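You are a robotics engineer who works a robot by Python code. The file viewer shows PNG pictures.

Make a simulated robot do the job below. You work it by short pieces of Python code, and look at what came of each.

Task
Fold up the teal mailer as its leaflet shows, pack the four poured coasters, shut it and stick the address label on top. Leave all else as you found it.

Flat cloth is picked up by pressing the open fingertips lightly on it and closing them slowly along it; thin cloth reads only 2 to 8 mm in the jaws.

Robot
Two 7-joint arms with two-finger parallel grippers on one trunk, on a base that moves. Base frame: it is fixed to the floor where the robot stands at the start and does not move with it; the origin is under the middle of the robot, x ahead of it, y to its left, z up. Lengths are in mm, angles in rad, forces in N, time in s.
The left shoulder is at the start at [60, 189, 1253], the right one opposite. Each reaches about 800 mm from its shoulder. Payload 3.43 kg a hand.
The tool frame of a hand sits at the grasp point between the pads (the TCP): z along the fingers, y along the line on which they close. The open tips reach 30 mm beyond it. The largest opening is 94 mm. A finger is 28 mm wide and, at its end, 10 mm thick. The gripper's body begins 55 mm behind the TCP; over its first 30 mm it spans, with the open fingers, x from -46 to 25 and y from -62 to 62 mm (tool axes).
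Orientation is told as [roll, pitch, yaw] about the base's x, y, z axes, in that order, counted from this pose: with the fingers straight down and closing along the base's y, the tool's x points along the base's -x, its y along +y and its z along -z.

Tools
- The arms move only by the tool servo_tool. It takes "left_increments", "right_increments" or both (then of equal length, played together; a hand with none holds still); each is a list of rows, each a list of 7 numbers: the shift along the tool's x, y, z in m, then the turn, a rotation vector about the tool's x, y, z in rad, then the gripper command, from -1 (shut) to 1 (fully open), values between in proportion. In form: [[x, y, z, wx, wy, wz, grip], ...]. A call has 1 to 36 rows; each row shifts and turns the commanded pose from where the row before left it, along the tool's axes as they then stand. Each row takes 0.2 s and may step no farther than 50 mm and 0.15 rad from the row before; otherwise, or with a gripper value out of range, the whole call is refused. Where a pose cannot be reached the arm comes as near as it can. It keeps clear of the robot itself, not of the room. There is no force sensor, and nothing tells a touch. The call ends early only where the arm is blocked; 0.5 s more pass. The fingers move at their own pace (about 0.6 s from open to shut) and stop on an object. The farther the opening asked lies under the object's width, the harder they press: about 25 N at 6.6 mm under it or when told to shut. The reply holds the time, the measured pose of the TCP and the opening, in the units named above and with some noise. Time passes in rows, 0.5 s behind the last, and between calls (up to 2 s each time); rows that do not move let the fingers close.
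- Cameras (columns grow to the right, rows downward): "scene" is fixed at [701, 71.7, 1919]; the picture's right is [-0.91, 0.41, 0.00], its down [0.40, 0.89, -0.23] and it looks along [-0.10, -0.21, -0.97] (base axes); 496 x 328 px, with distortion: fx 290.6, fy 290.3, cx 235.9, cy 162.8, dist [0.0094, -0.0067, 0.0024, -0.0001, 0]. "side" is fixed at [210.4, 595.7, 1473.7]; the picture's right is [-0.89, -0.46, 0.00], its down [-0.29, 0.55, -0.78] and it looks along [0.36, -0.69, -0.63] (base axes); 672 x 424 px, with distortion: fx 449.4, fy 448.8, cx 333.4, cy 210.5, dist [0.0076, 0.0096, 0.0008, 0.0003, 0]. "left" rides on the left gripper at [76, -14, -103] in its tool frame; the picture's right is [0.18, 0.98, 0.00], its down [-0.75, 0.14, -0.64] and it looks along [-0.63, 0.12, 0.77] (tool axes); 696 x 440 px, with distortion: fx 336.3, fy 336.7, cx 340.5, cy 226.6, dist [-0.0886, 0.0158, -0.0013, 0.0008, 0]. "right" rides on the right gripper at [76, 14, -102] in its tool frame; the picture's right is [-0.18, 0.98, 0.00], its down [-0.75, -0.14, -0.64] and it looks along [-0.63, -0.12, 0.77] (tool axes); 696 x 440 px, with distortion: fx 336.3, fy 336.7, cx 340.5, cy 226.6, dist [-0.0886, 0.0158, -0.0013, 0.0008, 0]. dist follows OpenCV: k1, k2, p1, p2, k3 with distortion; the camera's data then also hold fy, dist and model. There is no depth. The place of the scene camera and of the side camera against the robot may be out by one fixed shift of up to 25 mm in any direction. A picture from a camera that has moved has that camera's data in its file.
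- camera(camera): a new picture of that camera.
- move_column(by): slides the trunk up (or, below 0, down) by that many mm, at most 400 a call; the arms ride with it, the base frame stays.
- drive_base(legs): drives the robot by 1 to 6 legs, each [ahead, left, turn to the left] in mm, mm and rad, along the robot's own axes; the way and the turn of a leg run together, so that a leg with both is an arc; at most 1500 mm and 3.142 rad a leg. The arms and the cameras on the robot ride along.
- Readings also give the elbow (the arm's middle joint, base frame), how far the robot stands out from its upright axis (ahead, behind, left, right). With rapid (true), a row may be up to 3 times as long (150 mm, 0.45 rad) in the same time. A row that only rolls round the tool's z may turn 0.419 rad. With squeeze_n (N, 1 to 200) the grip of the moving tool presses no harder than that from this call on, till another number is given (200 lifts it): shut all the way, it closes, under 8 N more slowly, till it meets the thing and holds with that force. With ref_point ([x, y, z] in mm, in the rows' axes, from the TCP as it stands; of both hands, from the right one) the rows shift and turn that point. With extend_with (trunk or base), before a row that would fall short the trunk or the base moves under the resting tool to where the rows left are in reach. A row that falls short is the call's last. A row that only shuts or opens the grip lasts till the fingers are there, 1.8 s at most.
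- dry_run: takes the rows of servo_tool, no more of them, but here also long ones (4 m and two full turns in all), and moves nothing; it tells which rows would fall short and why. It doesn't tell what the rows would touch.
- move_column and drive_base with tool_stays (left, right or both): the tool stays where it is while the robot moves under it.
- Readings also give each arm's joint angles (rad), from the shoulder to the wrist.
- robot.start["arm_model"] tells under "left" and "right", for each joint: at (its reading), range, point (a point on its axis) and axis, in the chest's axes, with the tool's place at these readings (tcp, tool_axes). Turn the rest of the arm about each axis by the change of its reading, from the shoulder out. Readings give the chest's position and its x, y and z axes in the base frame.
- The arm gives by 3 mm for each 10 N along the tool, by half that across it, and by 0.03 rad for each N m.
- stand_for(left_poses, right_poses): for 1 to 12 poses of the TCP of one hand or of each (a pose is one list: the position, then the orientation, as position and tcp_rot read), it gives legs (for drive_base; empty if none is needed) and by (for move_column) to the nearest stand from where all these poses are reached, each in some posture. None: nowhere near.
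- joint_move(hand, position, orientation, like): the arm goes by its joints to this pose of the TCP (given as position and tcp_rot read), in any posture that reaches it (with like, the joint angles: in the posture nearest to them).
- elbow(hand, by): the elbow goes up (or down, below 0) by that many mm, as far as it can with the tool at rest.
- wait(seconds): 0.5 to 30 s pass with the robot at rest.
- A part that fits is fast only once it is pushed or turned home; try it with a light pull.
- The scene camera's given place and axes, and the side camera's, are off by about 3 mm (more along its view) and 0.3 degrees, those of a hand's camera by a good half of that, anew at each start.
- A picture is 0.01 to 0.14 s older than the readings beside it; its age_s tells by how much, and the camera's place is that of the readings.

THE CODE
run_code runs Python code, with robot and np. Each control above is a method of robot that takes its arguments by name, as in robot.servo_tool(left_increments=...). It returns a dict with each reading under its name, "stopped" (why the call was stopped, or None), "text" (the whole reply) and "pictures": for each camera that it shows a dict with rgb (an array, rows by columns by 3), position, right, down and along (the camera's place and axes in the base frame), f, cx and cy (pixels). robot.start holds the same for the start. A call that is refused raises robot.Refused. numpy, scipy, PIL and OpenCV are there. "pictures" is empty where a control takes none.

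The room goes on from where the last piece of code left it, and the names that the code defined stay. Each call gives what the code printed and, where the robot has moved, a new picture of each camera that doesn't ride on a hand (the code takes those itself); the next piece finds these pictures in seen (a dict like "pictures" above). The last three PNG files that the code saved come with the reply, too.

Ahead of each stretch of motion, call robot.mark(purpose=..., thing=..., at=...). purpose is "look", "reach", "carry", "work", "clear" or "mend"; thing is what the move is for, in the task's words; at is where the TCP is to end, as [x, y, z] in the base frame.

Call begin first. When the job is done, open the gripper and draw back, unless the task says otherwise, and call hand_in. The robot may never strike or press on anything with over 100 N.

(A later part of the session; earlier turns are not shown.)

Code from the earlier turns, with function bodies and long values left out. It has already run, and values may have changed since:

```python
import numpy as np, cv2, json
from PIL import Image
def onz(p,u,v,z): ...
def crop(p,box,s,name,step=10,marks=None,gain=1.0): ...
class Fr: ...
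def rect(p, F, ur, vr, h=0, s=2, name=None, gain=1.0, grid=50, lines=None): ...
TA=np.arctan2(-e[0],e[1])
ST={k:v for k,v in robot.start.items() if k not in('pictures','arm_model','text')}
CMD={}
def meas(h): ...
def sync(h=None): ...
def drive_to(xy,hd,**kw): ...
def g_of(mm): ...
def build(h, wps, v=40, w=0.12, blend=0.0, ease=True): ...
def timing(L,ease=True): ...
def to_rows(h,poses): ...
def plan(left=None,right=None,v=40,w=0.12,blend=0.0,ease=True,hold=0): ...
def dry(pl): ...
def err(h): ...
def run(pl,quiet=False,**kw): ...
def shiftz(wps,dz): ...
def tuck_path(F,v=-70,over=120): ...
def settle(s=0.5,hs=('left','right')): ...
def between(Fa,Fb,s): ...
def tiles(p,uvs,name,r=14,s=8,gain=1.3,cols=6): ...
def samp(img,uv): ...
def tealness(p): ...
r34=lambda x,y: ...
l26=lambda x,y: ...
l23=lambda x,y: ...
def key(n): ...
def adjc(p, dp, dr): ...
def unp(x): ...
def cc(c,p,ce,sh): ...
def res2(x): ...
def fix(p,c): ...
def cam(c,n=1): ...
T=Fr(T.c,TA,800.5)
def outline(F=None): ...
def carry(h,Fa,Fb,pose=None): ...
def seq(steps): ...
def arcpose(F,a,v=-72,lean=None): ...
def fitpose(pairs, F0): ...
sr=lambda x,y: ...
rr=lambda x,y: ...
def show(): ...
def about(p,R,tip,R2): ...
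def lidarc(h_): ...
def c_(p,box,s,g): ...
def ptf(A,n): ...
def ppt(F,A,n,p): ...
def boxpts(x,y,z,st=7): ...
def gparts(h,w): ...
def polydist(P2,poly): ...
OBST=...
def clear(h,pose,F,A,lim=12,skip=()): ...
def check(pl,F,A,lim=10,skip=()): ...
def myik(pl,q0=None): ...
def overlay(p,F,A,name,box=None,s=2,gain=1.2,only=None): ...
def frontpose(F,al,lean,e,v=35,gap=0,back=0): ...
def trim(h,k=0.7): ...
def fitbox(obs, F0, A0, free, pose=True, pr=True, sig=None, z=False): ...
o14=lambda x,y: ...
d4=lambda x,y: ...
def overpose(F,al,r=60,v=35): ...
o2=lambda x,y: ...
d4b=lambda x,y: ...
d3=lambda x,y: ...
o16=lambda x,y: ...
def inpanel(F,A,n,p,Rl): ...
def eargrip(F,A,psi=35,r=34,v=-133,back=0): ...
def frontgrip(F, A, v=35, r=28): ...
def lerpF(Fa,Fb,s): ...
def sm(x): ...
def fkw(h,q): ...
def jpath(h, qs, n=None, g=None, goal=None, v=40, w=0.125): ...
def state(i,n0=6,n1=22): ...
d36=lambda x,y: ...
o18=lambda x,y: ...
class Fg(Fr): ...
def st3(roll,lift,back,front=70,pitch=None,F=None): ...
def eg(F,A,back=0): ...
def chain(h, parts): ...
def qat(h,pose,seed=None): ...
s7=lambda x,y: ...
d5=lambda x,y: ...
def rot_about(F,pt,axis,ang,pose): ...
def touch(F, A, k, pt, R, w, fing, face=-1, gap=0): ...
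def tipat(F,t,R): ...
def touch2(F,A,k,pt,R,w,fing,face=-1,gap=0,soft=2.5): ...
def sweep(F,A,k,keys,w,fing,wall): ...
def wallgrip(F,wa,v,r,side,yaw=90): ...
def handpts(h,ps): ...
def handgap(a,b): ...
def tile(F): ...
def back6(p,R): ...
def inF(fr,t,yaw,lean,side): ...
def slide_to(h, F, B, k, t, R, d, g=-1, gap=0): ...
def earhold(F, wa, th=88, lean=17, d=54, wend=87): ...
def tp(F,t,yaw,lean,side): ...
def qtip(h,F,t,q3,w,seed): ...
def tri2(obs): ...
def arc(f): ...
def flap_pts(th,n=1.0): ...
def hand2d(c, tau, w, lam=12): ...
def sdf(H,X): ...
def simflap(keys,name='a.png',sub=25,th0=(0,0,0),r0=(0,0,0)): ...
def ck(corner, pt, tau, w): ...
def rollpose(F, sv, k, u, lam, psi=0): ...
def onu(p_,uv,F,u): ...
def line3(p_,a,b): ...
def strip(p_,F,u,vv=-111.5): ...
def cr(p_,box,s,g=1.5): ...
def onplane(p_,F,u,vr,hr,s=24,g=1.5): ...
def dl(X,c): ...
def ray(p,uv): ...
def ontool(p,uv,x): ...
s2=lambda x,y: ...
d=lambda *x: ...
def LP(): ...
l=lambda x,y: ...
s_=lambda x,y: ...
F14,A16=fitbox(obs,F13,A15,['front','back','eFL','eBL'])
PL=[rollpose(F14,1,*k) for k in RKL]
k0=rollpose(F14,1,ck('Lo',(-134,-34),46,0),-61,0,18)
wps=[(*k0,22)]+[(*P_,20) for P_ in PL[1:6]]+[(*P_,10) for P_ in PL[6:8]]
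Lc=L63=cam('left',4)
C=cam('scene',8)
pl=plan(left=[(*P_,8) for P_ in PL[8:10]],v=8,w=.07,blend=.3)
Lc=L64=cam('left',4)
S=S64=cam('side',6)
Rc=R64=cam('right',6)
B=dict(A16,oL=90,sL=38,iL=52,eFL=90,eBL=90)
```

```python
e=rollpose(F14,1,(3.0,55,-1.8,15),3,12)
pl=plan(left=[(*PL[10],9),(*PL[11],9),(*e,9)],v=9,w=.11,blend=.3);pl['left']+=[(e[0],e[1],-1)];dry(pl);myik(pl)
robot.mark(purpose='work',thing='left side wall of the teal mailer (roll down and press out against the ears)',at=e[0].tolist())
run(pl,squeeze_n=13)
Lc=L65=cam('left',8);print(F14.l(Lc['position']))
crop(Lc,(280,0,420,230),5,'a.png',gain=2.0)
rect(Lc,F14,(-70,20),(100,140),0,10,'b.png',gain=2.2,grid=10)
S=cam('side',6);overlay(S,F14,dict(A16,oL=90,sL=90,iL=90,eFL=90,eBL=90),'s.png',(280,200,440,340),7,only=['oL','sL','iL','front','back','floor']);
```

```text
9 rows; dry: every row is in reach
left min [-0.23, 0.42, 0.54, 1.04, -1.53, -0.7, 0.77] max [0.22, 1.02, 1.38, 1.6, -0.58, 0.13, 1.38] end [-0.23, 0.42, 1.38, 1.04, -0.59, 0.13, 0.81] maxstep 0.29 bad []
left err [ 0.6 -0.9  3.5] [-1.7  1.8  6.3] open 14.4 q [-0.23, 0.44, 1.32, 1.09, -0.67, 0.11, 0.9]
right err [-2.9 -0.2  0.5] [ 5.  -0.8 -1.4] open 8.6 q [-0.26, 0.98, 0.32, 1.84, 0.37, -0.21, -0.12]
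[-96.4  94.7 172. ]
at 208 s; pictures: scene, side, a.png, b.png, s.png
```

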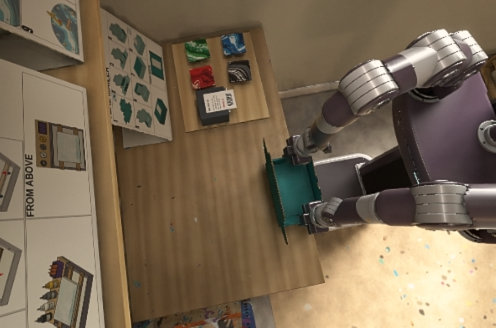

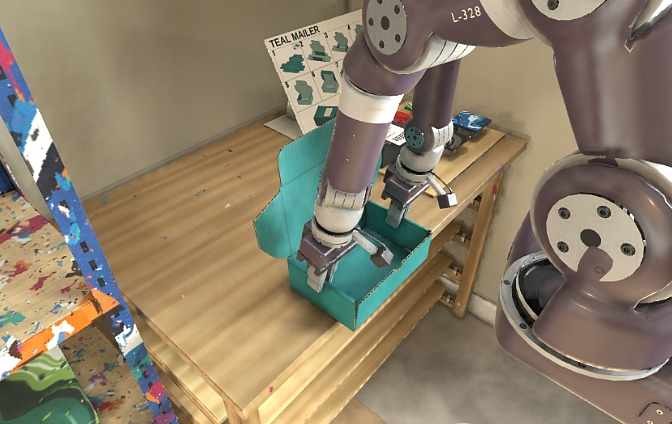

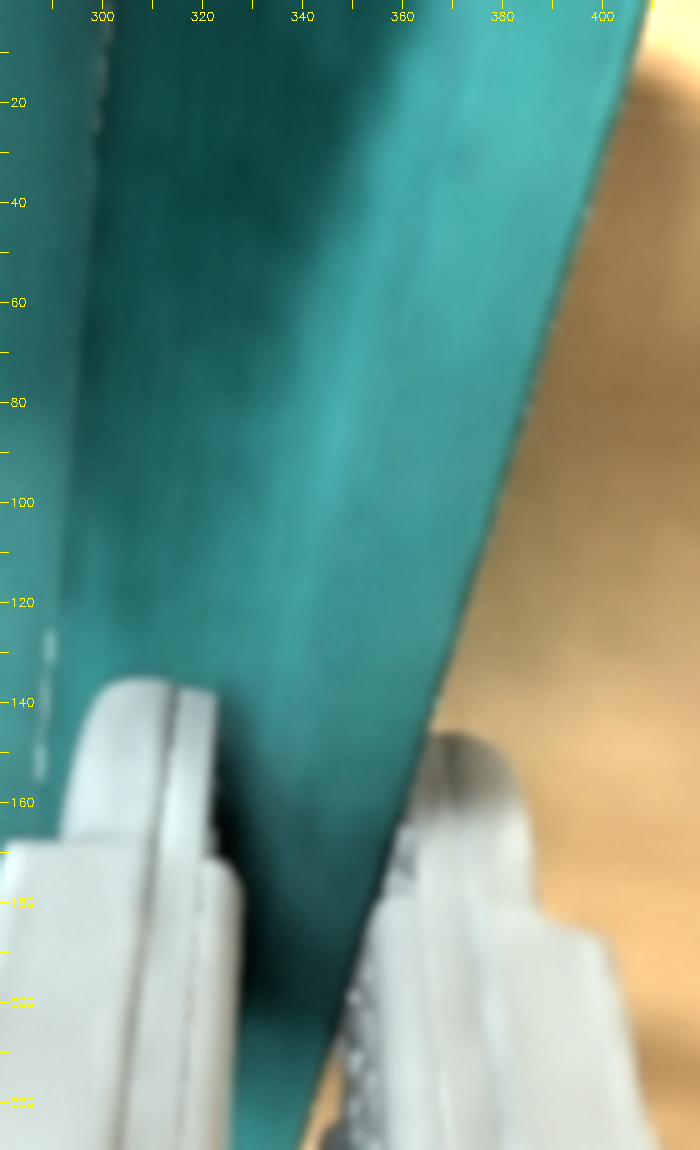

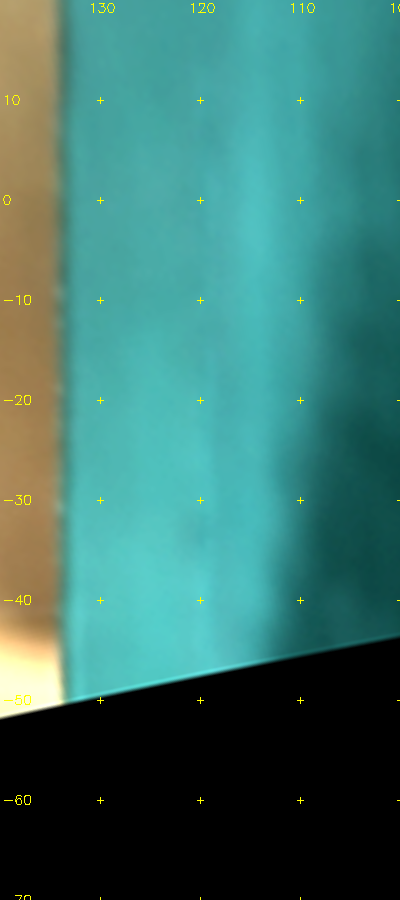

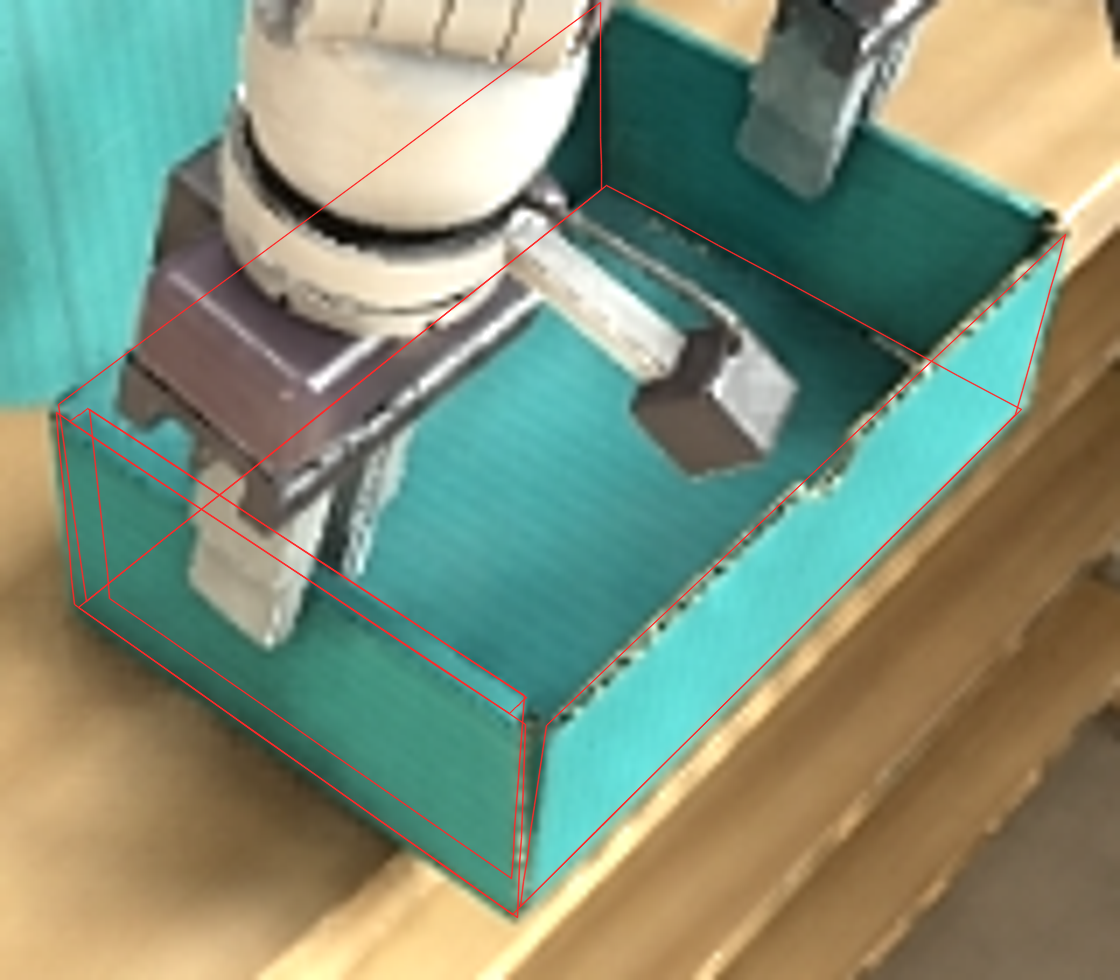

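```python
for uv in ((298.8,26),(289.8,125),(287.3,156)):
    print([F14.l(onz(L65,*uv,F14.c[2]+h)).round(1).tolist() for h in (1,6)])
Image.fromarray(np.clip(np.asarray(L65['rgb'],float)*1.6,0,255).astype(np.uint8)).resize((1392,880),Image.BICUBIC).save('l.png')
Rc=cam('right',8);overlay(Rc,F14,dict(A16,oL=90,sL=90,iL=74,eFL=90,eBL=90),'r.png',(560,0,696,240),4,gain=1.8,only=['iL','floor'])
crop(S,(335,285,370,315),24,'s.png',gain=1.5);print(ST['left_opening'])
```

```text
[[-29.5, 85.5, 1.0], [-31.4, 85.7, 6.0]]
[[28.0, 85.7, 1.0], [24.4, 85.9, 6.0]]
[[52.5, 85.8, 1.0], [48.1, 86.1, 6.0]]
14.4
at 208 s; pictures: l.png, r.png, s.png
```

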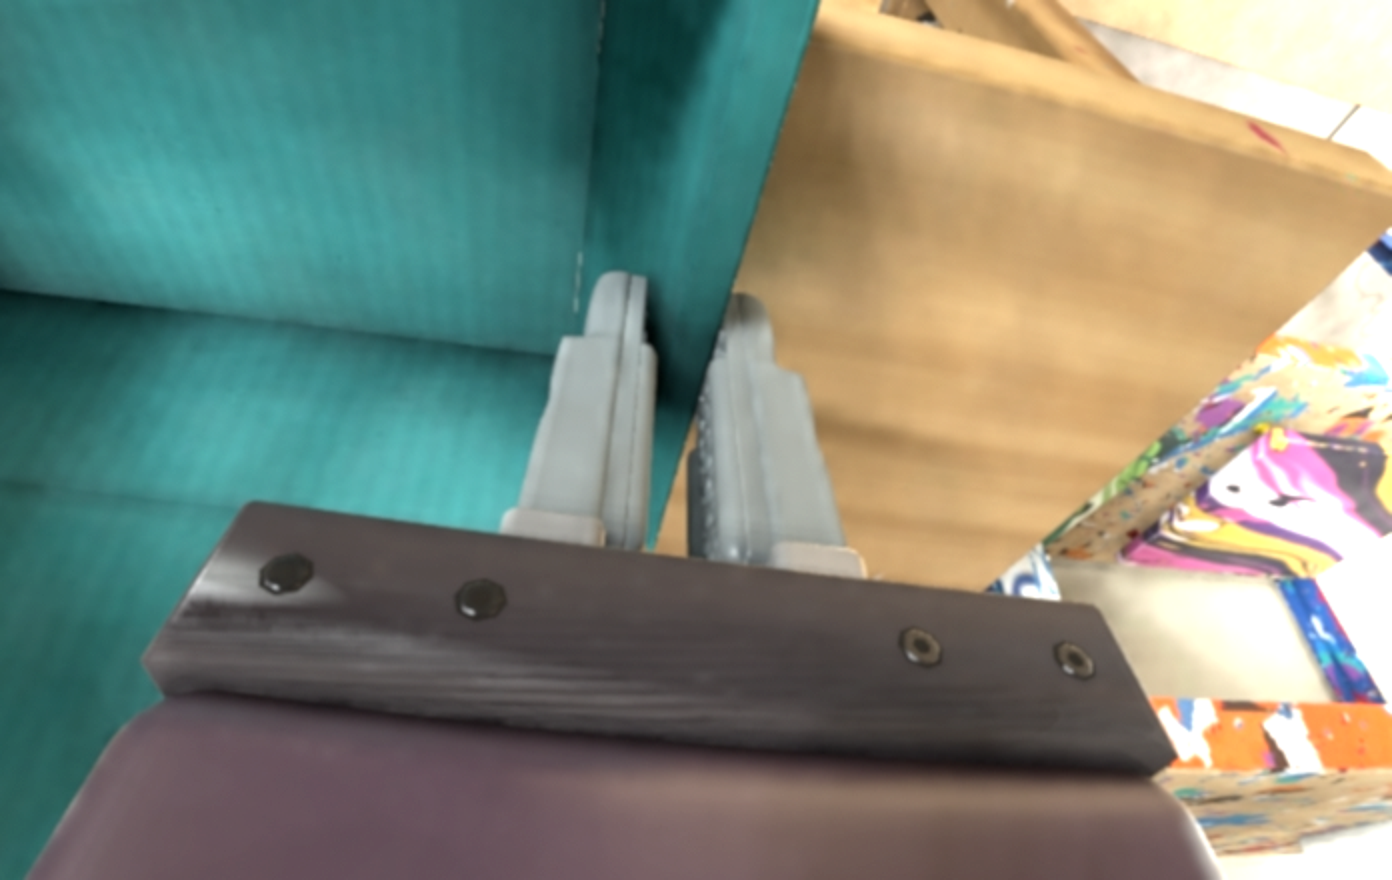

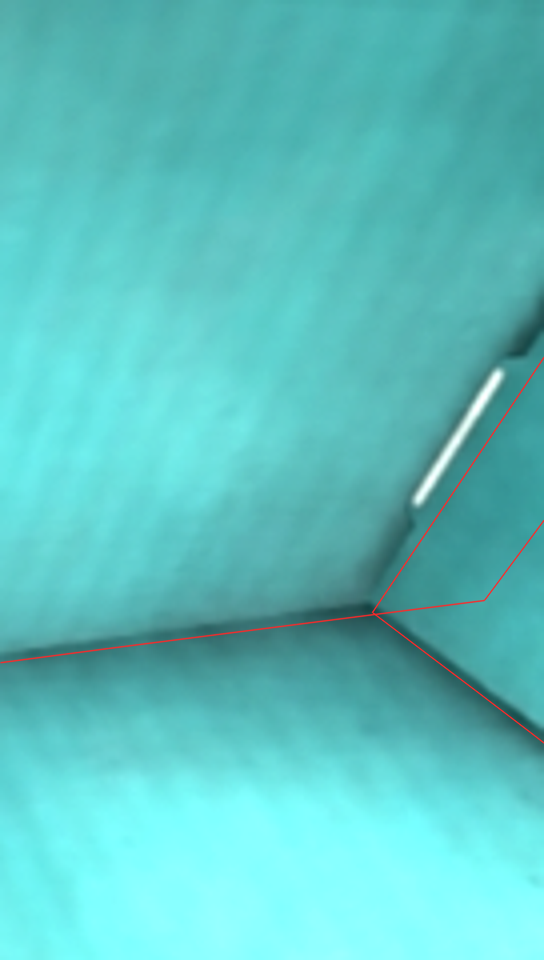

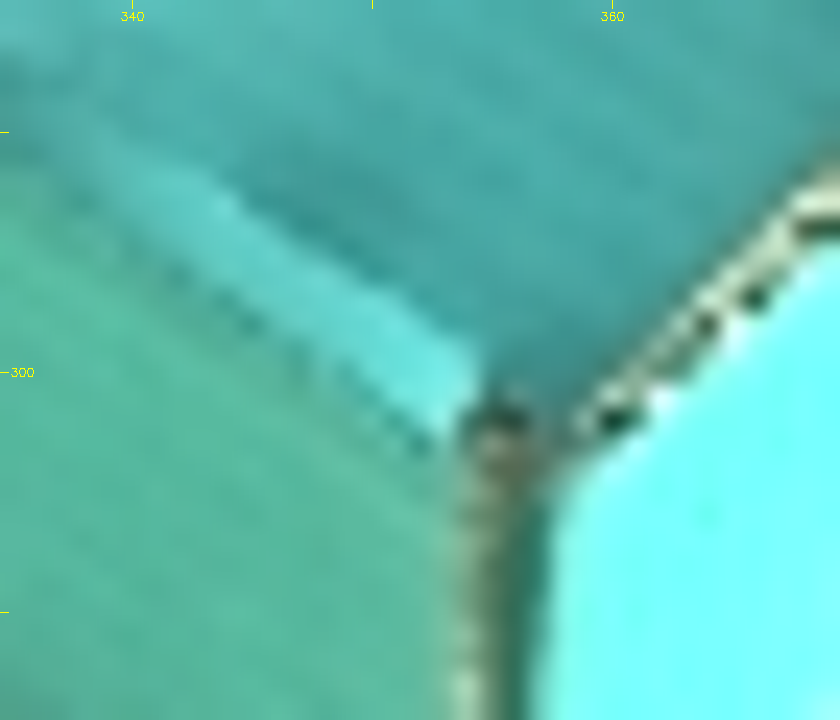

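```python
K=[(9,48,-1,23),(12.5,38,0,28),(9.5,37,-1,22),(6.5,41,-1.8,16),(4.5,48,-1.8,12),(3.2,53,-1.8,0),(3.2,53,-1.8,0)]
pl={'left':[rollpose(F14,1,k,3,12) for k in K]};dry(pl)
robot.mark(purpose='mend',thing='left side wall of the teal mailer (swing the inner wall out against the ears)',at=pl['left'][-1][0].tolist())
run(pl,squeeze_n=13)
Lc=L66=cam('left',8);print(F14.l(Lc['position']))
crop(Lc,(280,0,420,230),5,'a.png',gain=2.0)
rect(Lc,F14,(-70,60),(90,140),0,8,'b.png',gain=2.2,grid=10)
Rc=cam('right',8);overlay(Rc,F14,dict(A16,oL=90,sL=90,iL=90,eFL=90,eBL=90),'r.png',(596,60,696,200),6,gain=1.8,only=['floor']);
```

```text
7 rows; dry: every row is in reach
left err [-0.4 -1.7  2.1] [-5.7  5.9  8.2] open 16.2 q [-0.23, 0.46, 1.3, 1.1, -0.65, 0.11, 0.87]
right err [-1.6 -0.2  0.7] [16.2 -4.4  2.1] open 8.8 q [-0.26, 0.97, 0.33, 1.83, 0.31, -0.2, -0.07]
[-97.2  95.2 172.4]
at 209 s; pictures: scene, side, a.png, b.png, r.png
```

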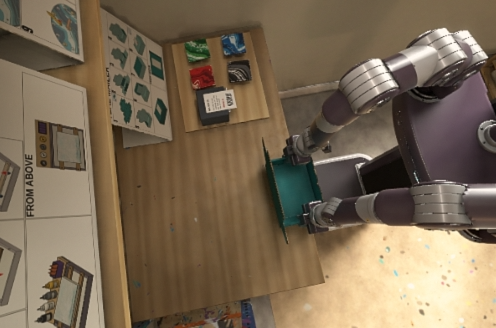

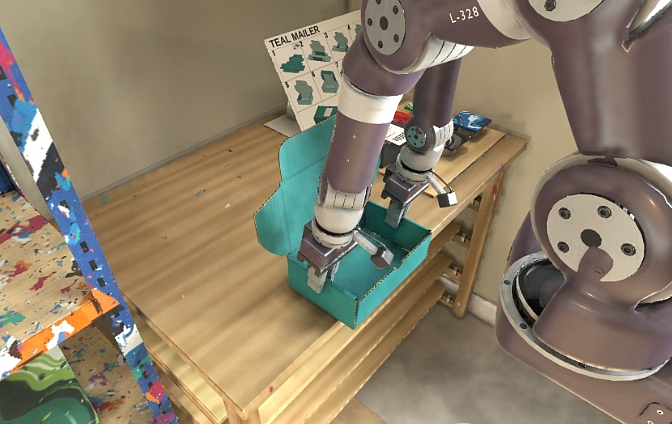

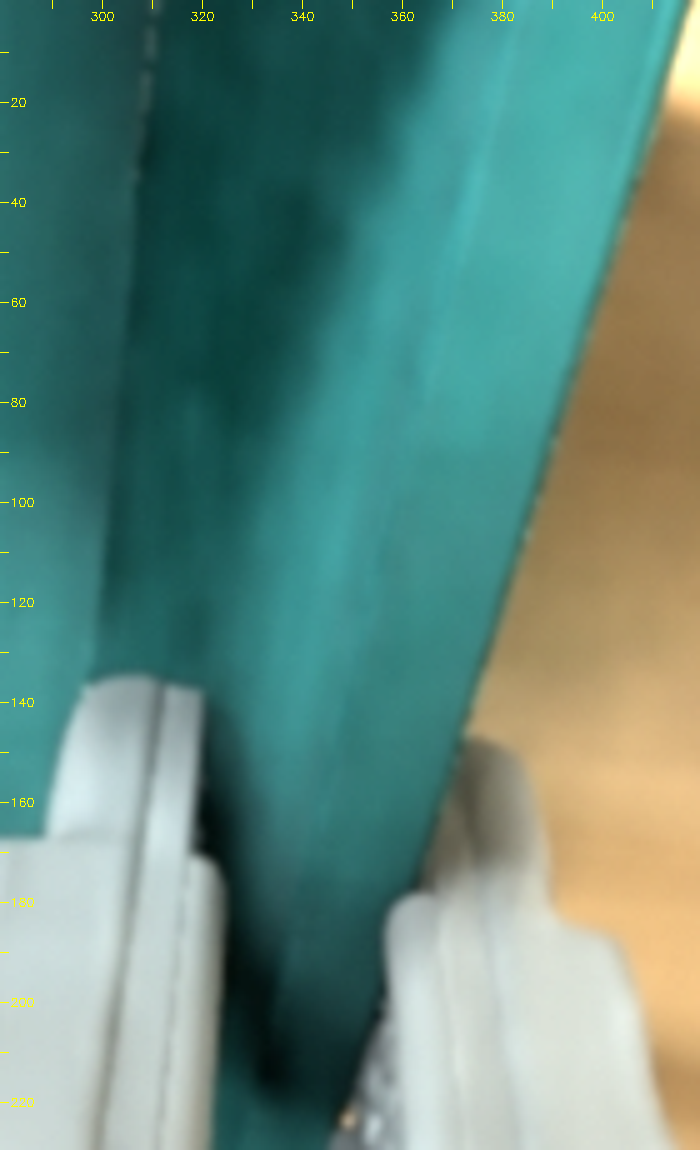

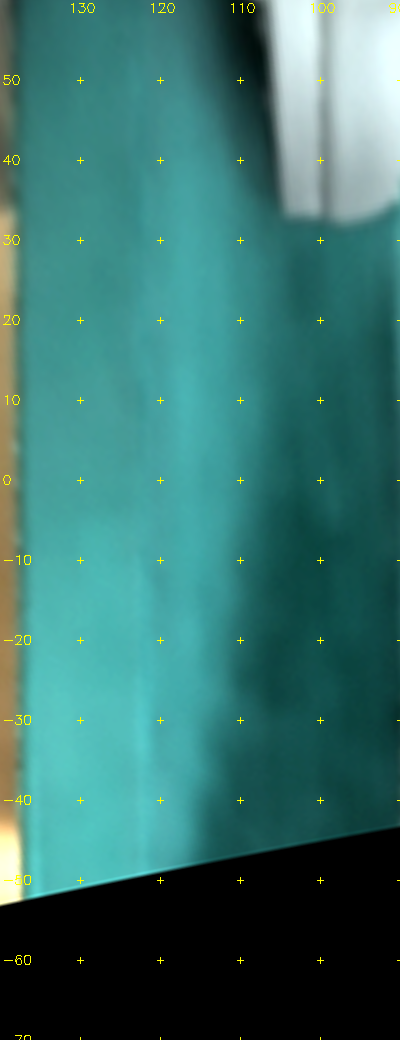

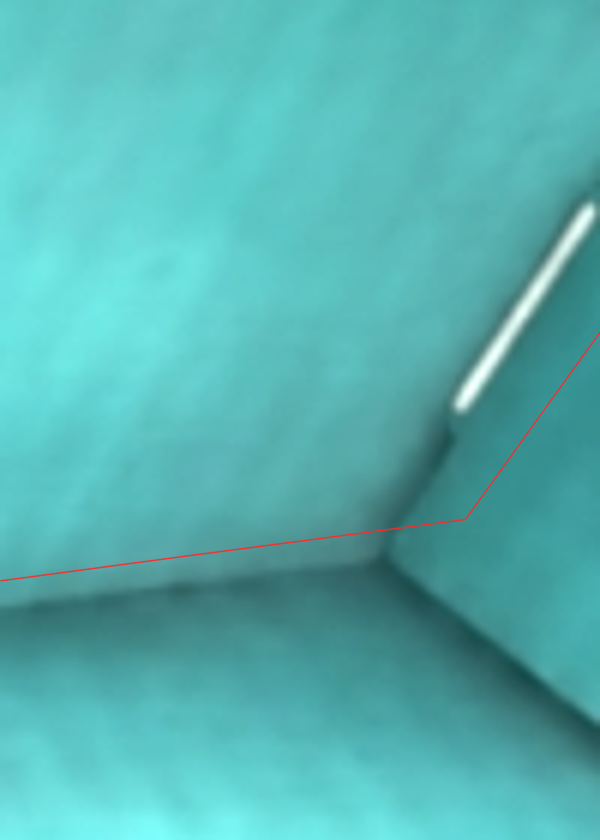

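```python
K=[(5.5,50,-2,22),(10,42,-3.5,30),(9,28,-7,37),(7,16,-10,41),(6.8,14,-10,41),(6,14.5,-7.2,34),(4.6,15,-5,26),(2.8,15.5,-3.3,19),(1.3,16,-2.6,15),(1,16,-2.6,0),(1,16,-2.6,0)]
pl={'left':[rollpose(F14,1,k,3,12) for k in K]}
for i in range(5,9): pl['left'][i]=(*pl['left'][i][:2],rollpose(F14,1,K[i-1],3,12)[2]*.5+pl['left'][i][2]*.5)
dry(pl);myik(pl);check(pl,F14,dict(A16,oL=90,sL=90,iL=90),lim=5,skip=('oL','sL','iL','eFL','eBL'))
robot.mark(purpose='mend',thing='left side wall of the teal mailer (swing the inner wall out against the ears)',at=pl['left'][-1][0].tolist())
run(pl,squeeze_n=13)
Lc=L67=cam('left',8);print(F14.l(Lc['position']))
crop(Lc,(280,0,460,230),5,'a.png',gain=2.0)
rect(Lc,F14,(-70,30),(90,150),0,8,'b.png',gain=2.2,grid=10)
Rc=cam('right',8);overlay(Rc,F14,dict(A16,oL=90,sL=90,iL=90,eFL=90,eBL=90),'r.png',(596,60,696,200),6,gain=1.8,only=['floor']);
```

```text
11 rows; dry: every row is in reach
left min [-0.34, 0.45, 1.35, 0.69, -0.81, 0.12, 0.9] max [-0.24, 0.58, 1.51, 1.04, -0.68, 0.32, 1.09] end [-0.24, 0.56, 1.43, 0.86, -0.73, 0.13, 0.94] maxstep 0.15 bad []
left err [ 1.6 -2.1  3.5] [-22.1   5.8   5.8] open 21.0 q [-0.22, 0.58, 1.36, 0.92, -0.72, 0.1, 0.94]
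right err [-2.2  0.9 -0.7] [10.  -0.9 -0.4] open 8.0 q [-0.26, 0.98, 0.32, 1.83, 0.36, -0.2, -0.1]
[-95.   97.7 134.1]
at 213 s; pictures: scene, side, a.png, b.png, r.png
```

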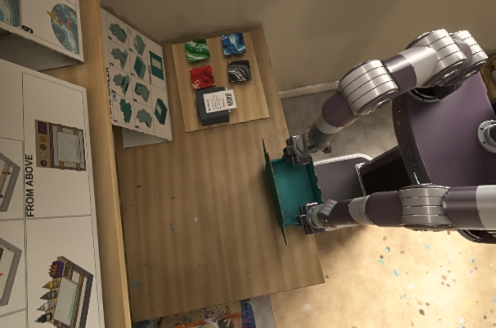

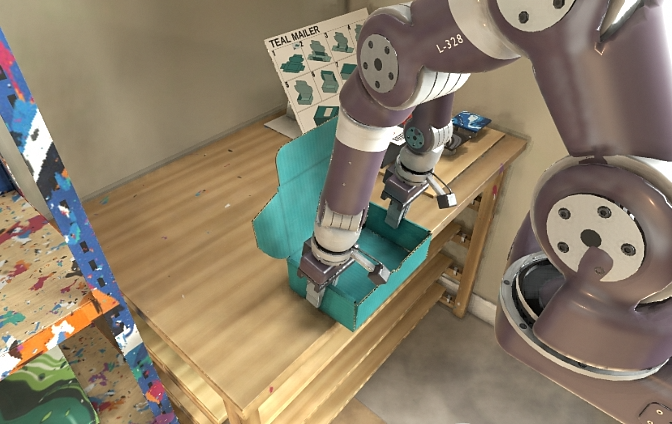

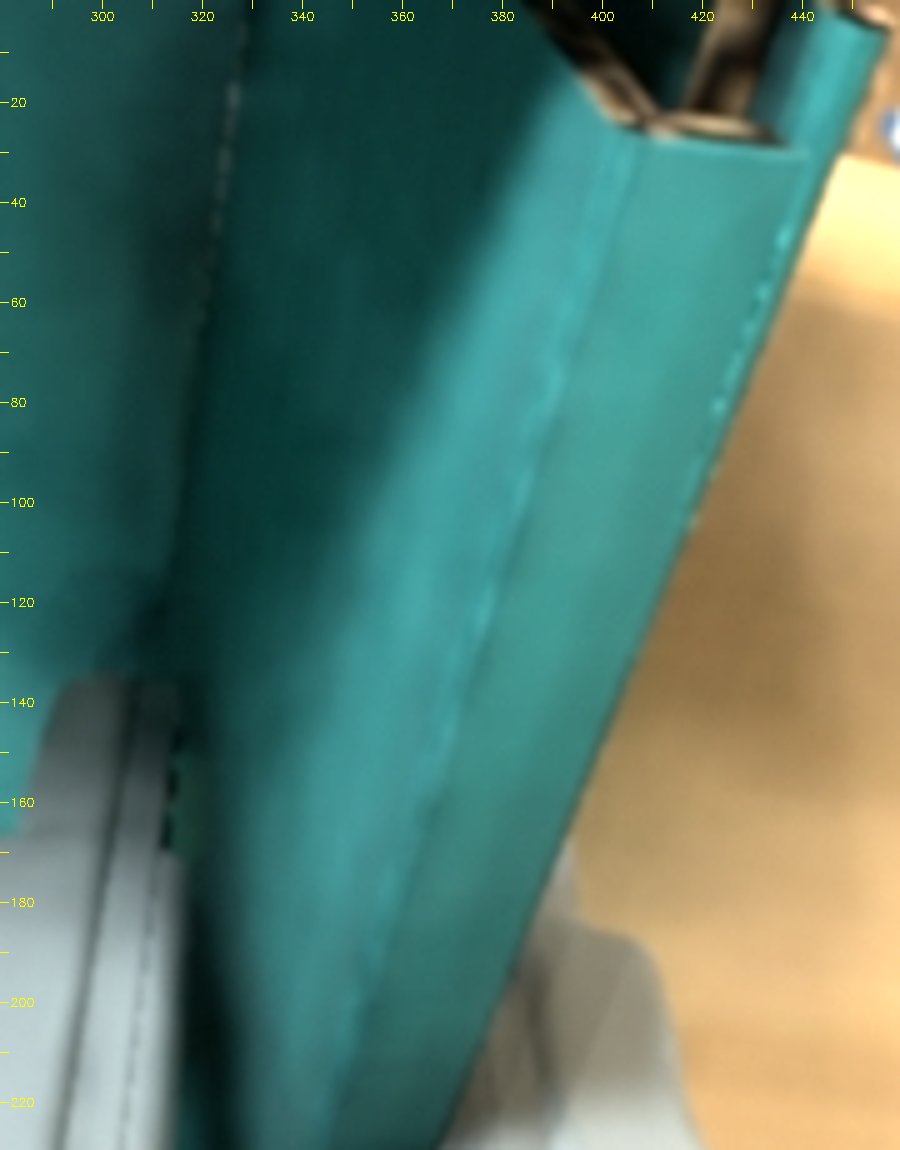

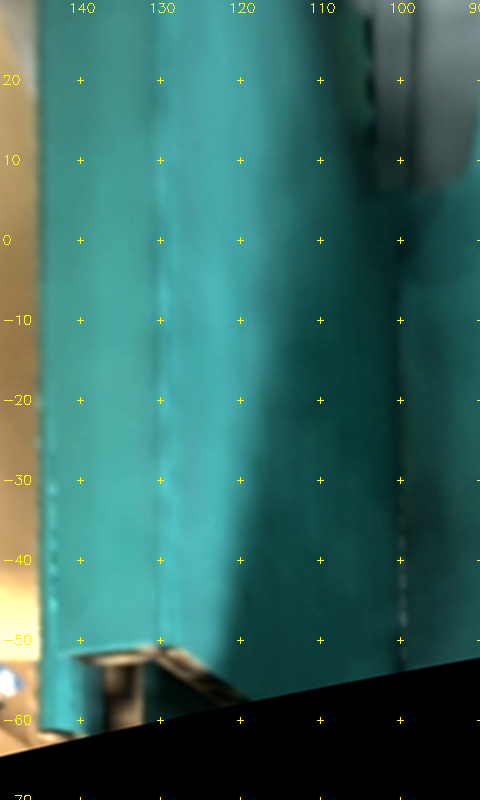

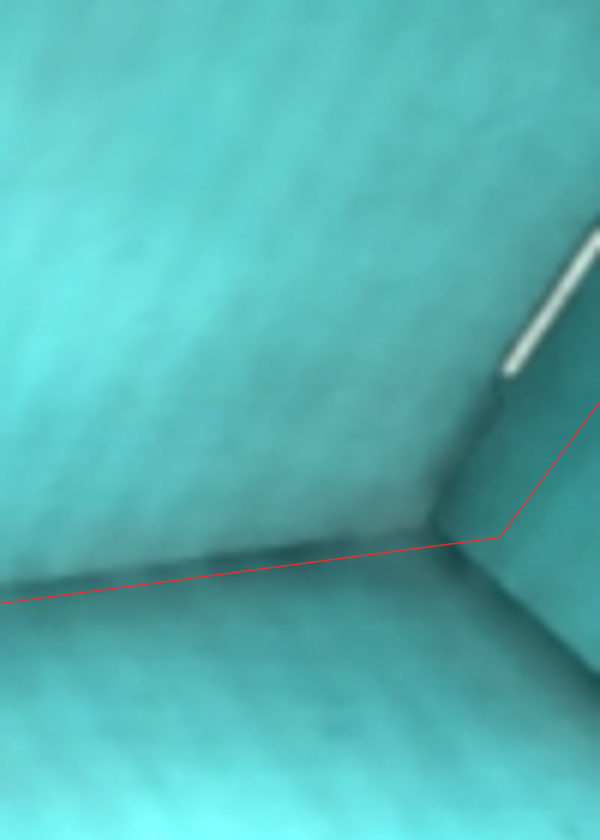

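```python
K=[(2,18,-1.2,0),(2.6,19.5,.4,0),(3,20,1.8,0),(3,20,1.8,0)]
pl={'left':[rollpose(F14,1,k,3,12) for k in K]}
robot.mark(purpose='work',thing='left side wall of the teal mailer (press the inner wall out against the ears)',at=pl['left'][-1][0].tolist())
run(pl,squeeze_n=200)
Lc=L68=cam('left',8);print(F14.l(Lc['position']))
crop(Lc,(280,0,460,230),5,'a.png',gain=2.0)
rect(Lc,F14,(-70,30),(90,150),0,8,'b.png',gain=2.2,grid=10)
Rc=cam('right',8);overlay(Rc,F14,dict(A16,oL=90,sL=90,iL=90,eFL=90,eBL=90),'r.png',(596,60,696,200),6,gain=1.8,only=['floor']);
```

```text
left err [ 1.4 -1.9  2.6] [14.7 -2.1  6.5] open 13.0 q [-0.19, 0.6, 1.28, 1.03, -0.69, 0.03, 0.89]
right err [-2.4 -0.7  1.2] [ 9.8 -1.9  1.7] open 8.0 q [-0.26, 0.98, 0.32, 1.84, 0.36, -0.2, -0.11]
[-95.1 102.2 138.8]
at 214 s; pictures: scene, side, a.png, b.png, r.png
```

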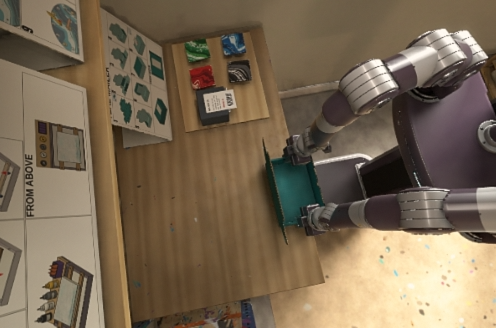

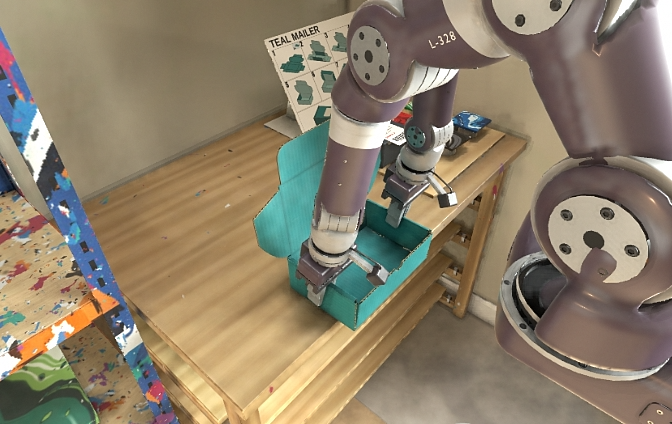

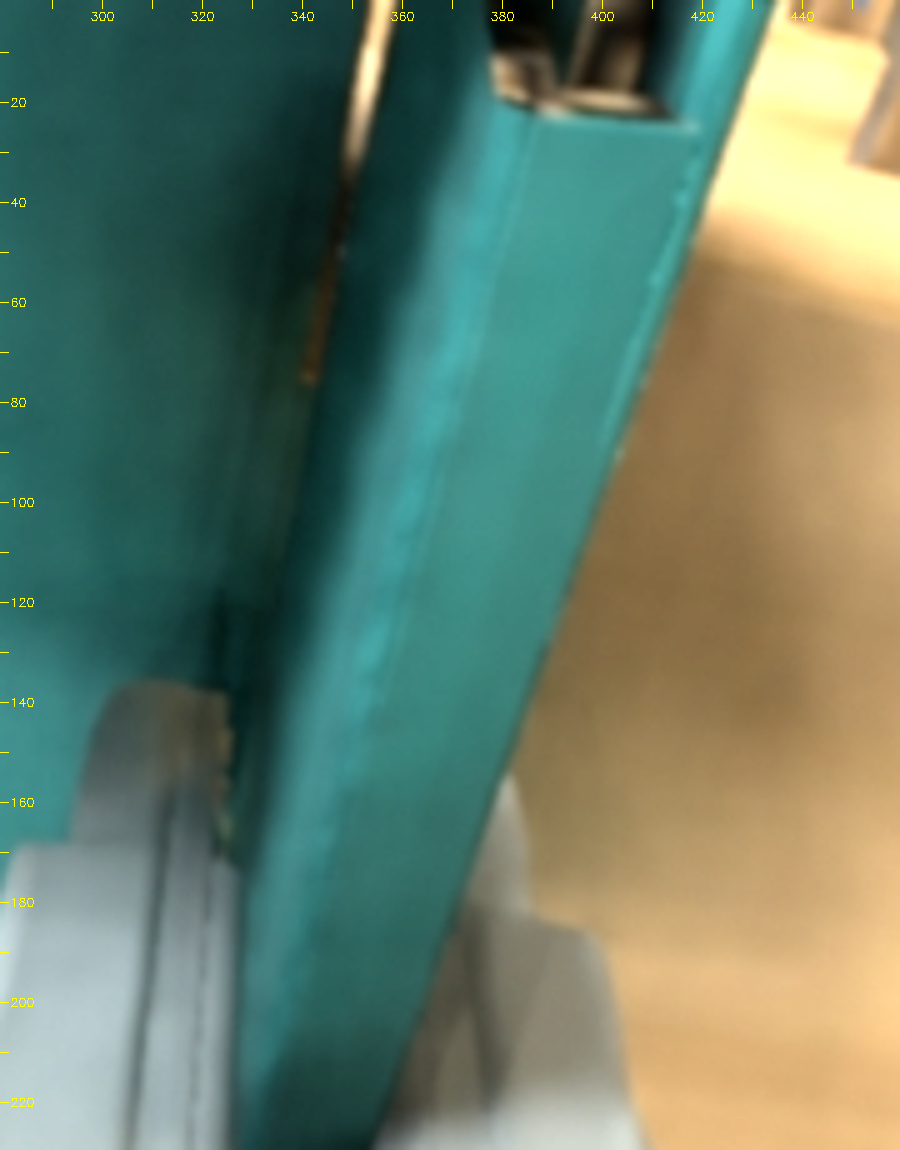

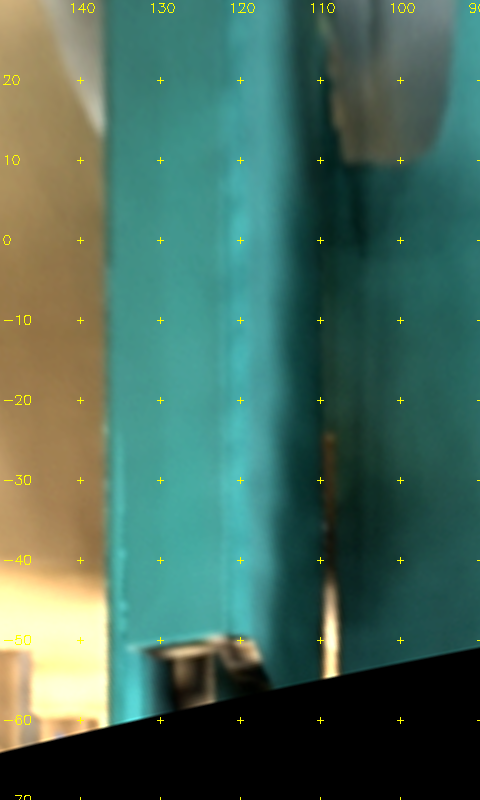

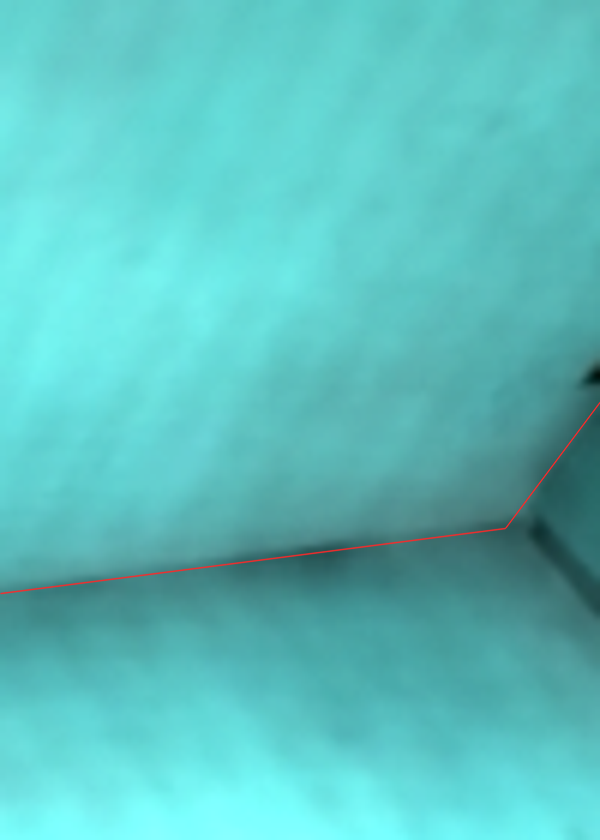

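```python
K=[(2.6,16,.5,0),(2.2,10,-.5,0),(2,5,-1,0),(2,4,-1,0)]
pl={'left':[rollpose(F14,1,k,3,12) for k in K]}
robot.mark(purpose='work',thing='left side wall of the teal mailer (press its tabs home, then try whether they hold)',at=pl['left'][-1][0].tolist())
run(pl,squeeze_n=14)
L69=cam('left',6);print(F14.l(L69['position']))
g=rollpose(F14,1,(2.5,13,0,26),3,12)
run({'left':[g,g]},squeeze_n=200)
Lc=L70=cam('left',6);print(F14.l(Lc['position']))
Image.fromarray(np.hstack([rect(P_,F14,(-70,30),(90,150),0,8,None,gain=2.2,grid=10) for P_ in (L68,L69,L70)])).save('b.png')
crop(Lc,(280,0,460,230),5,'a.png',gain=2.0)
Rc=cam('right',8);overlay(Rc,F14,dict(A16,oL=90,sL=90,iL=90,eFL=90,eBL=90),'r.png',(596,60,696,200),6,gain=1.8,only=['floor']);
```

```text
left err [ 3.6 -1.   9.6] [-12.1   3.4   1.1] open 14.1 q [-0.21, 0.62, 1.34, 0.93, -0.7, 0.07, 0.9]
right err [-3.  -1.4 -1.1] [ 3.1 -0.3 -4.8] open 8.0 q [-0.26, 0.99, 0.31, 1.83, 0.38, -0.21, -0.12]
[-95.5 100.  128.6]
left err [ 1.3 -2.6  2.6] [2.5 1.9 1.4] open 25.7 q [-0.21, 0.61, 1.32, 0.96, -0.69, 0.06, 0.89]
right err [-1.8  1.   0.1] [ 6.  -1.  -1.2] open 8.0 q [-0.26, 0.99, 0.31, 1.84, 0.38, -0.21, -0.12]
[-96.  100.1 130.6]
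at 216 s; pictures: scene, side, b.png, a.png, r.png
```

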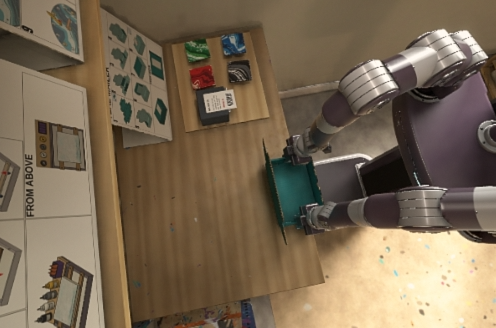

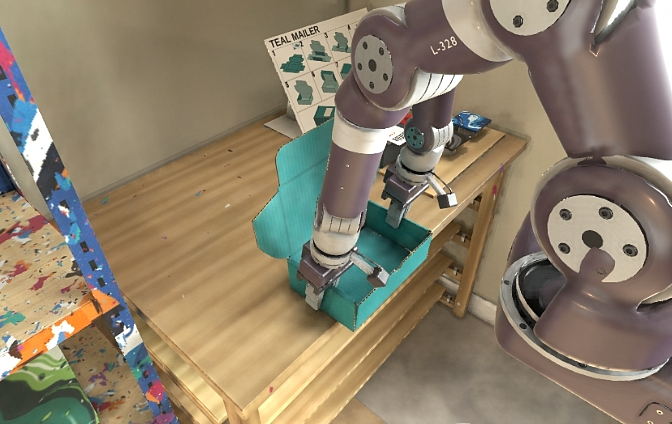

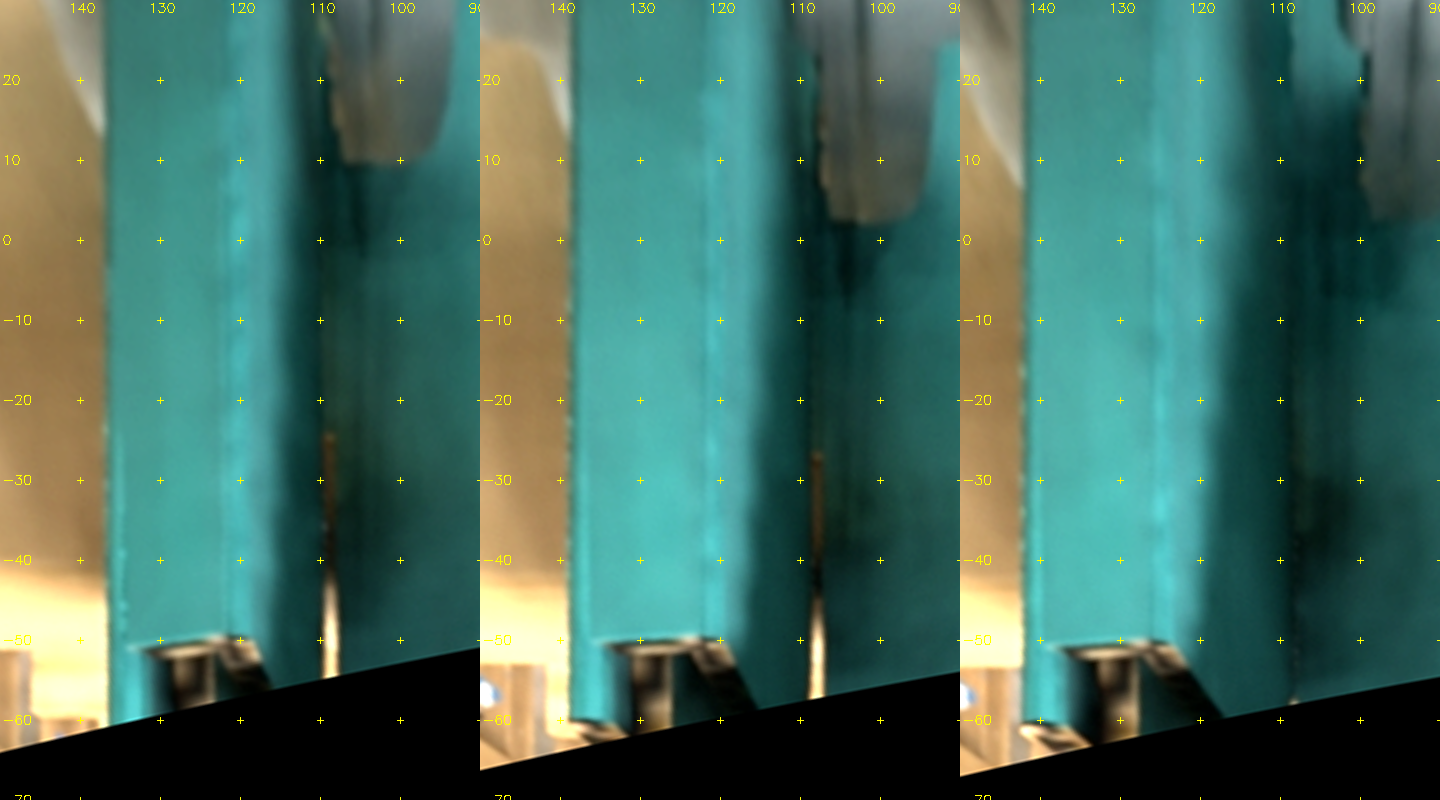

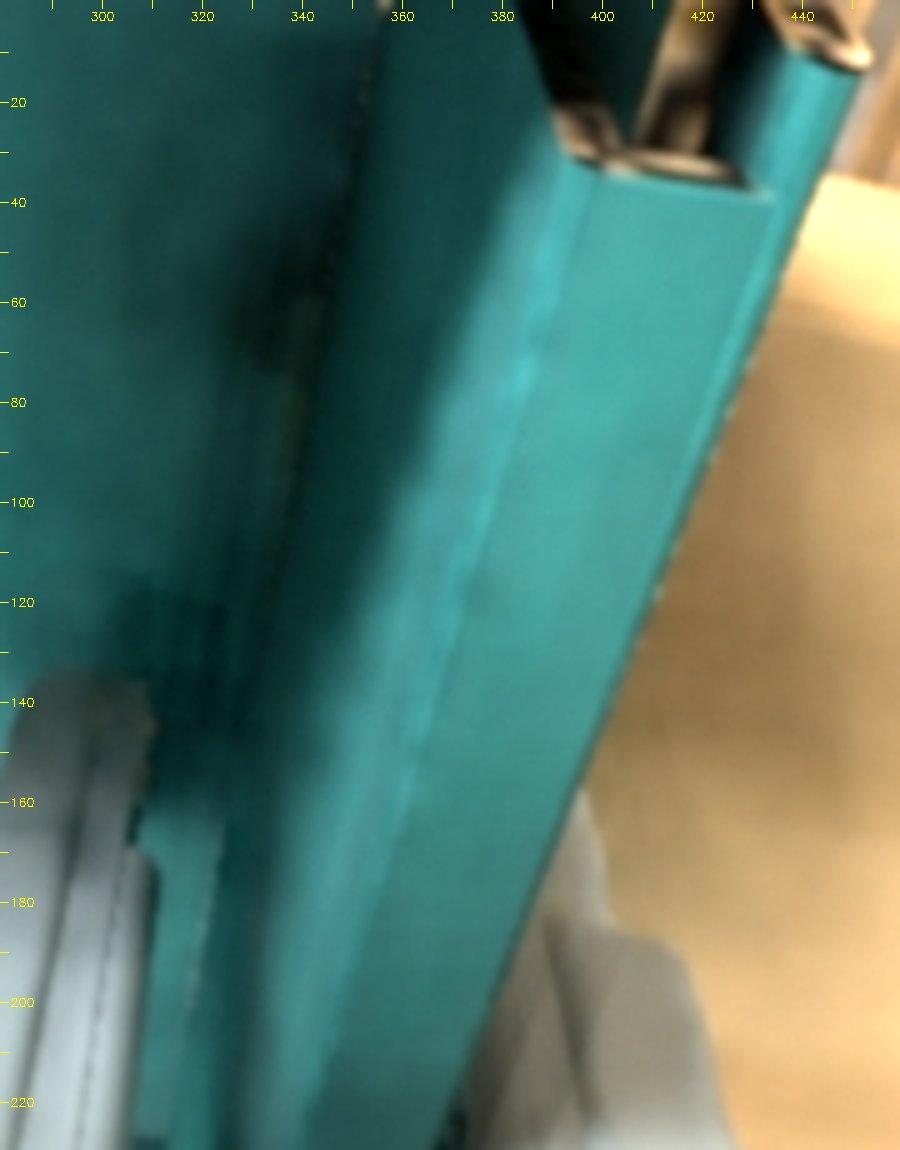

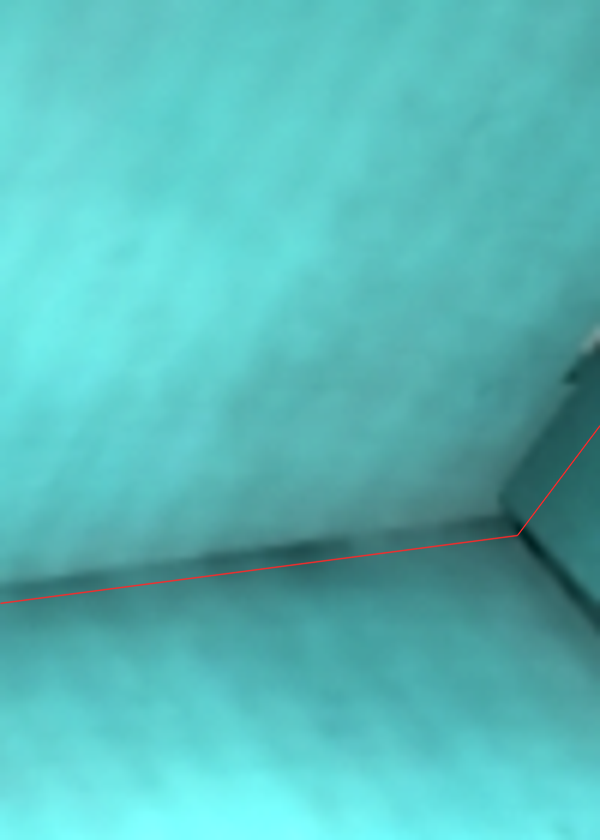

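```python
print(OBST);print({k:v for k,v in ST.items() if 'stand' in k or 'elbow' in k or 'robot' in k})
FB=Fr(T.w([190,-440,0])[:2],TA,F14.c[2])
AB=dict(A16,oL=90,sL=90,iL=90,eFL=90,eBL=90)
print(T.l(F14.c),np.degrees(F14.th-TA))
C=cam('scene',8);crop(C,(160,15,290,140),8,'c.png',gain=1.2)
```

```text
{'table': ((0, 800), (-1059, 0), (-25, 0)), 'board': ((60, 460), (-1041, -642), (0, 9)), 'disp': ((222, 330), (-772, -648), (0, 86)), 'label': ((187, 304), (-752, -672), (82, 86)), 'post': ((280, 330), (10, 60), (-800, 900)), 'leaflet': ((440, 600), (-1050, -615), (0, 300)), 'wall': ((-900, 900), (-1300, -1070), (-800, 1500))}
{'left_elbow': [344.3, 193.9, 1300.0], 'right_elbow': [345.8, -66.0, 1358.0], 'robot x, y, heading': [38.3, 127.4, -0.241], 'stands out': [457.0, 245.0, 260.0, 276.0]}
[  40.2 -332.8    1.9] -0.2647020719598663
at 216 s; pictures: c.png
```

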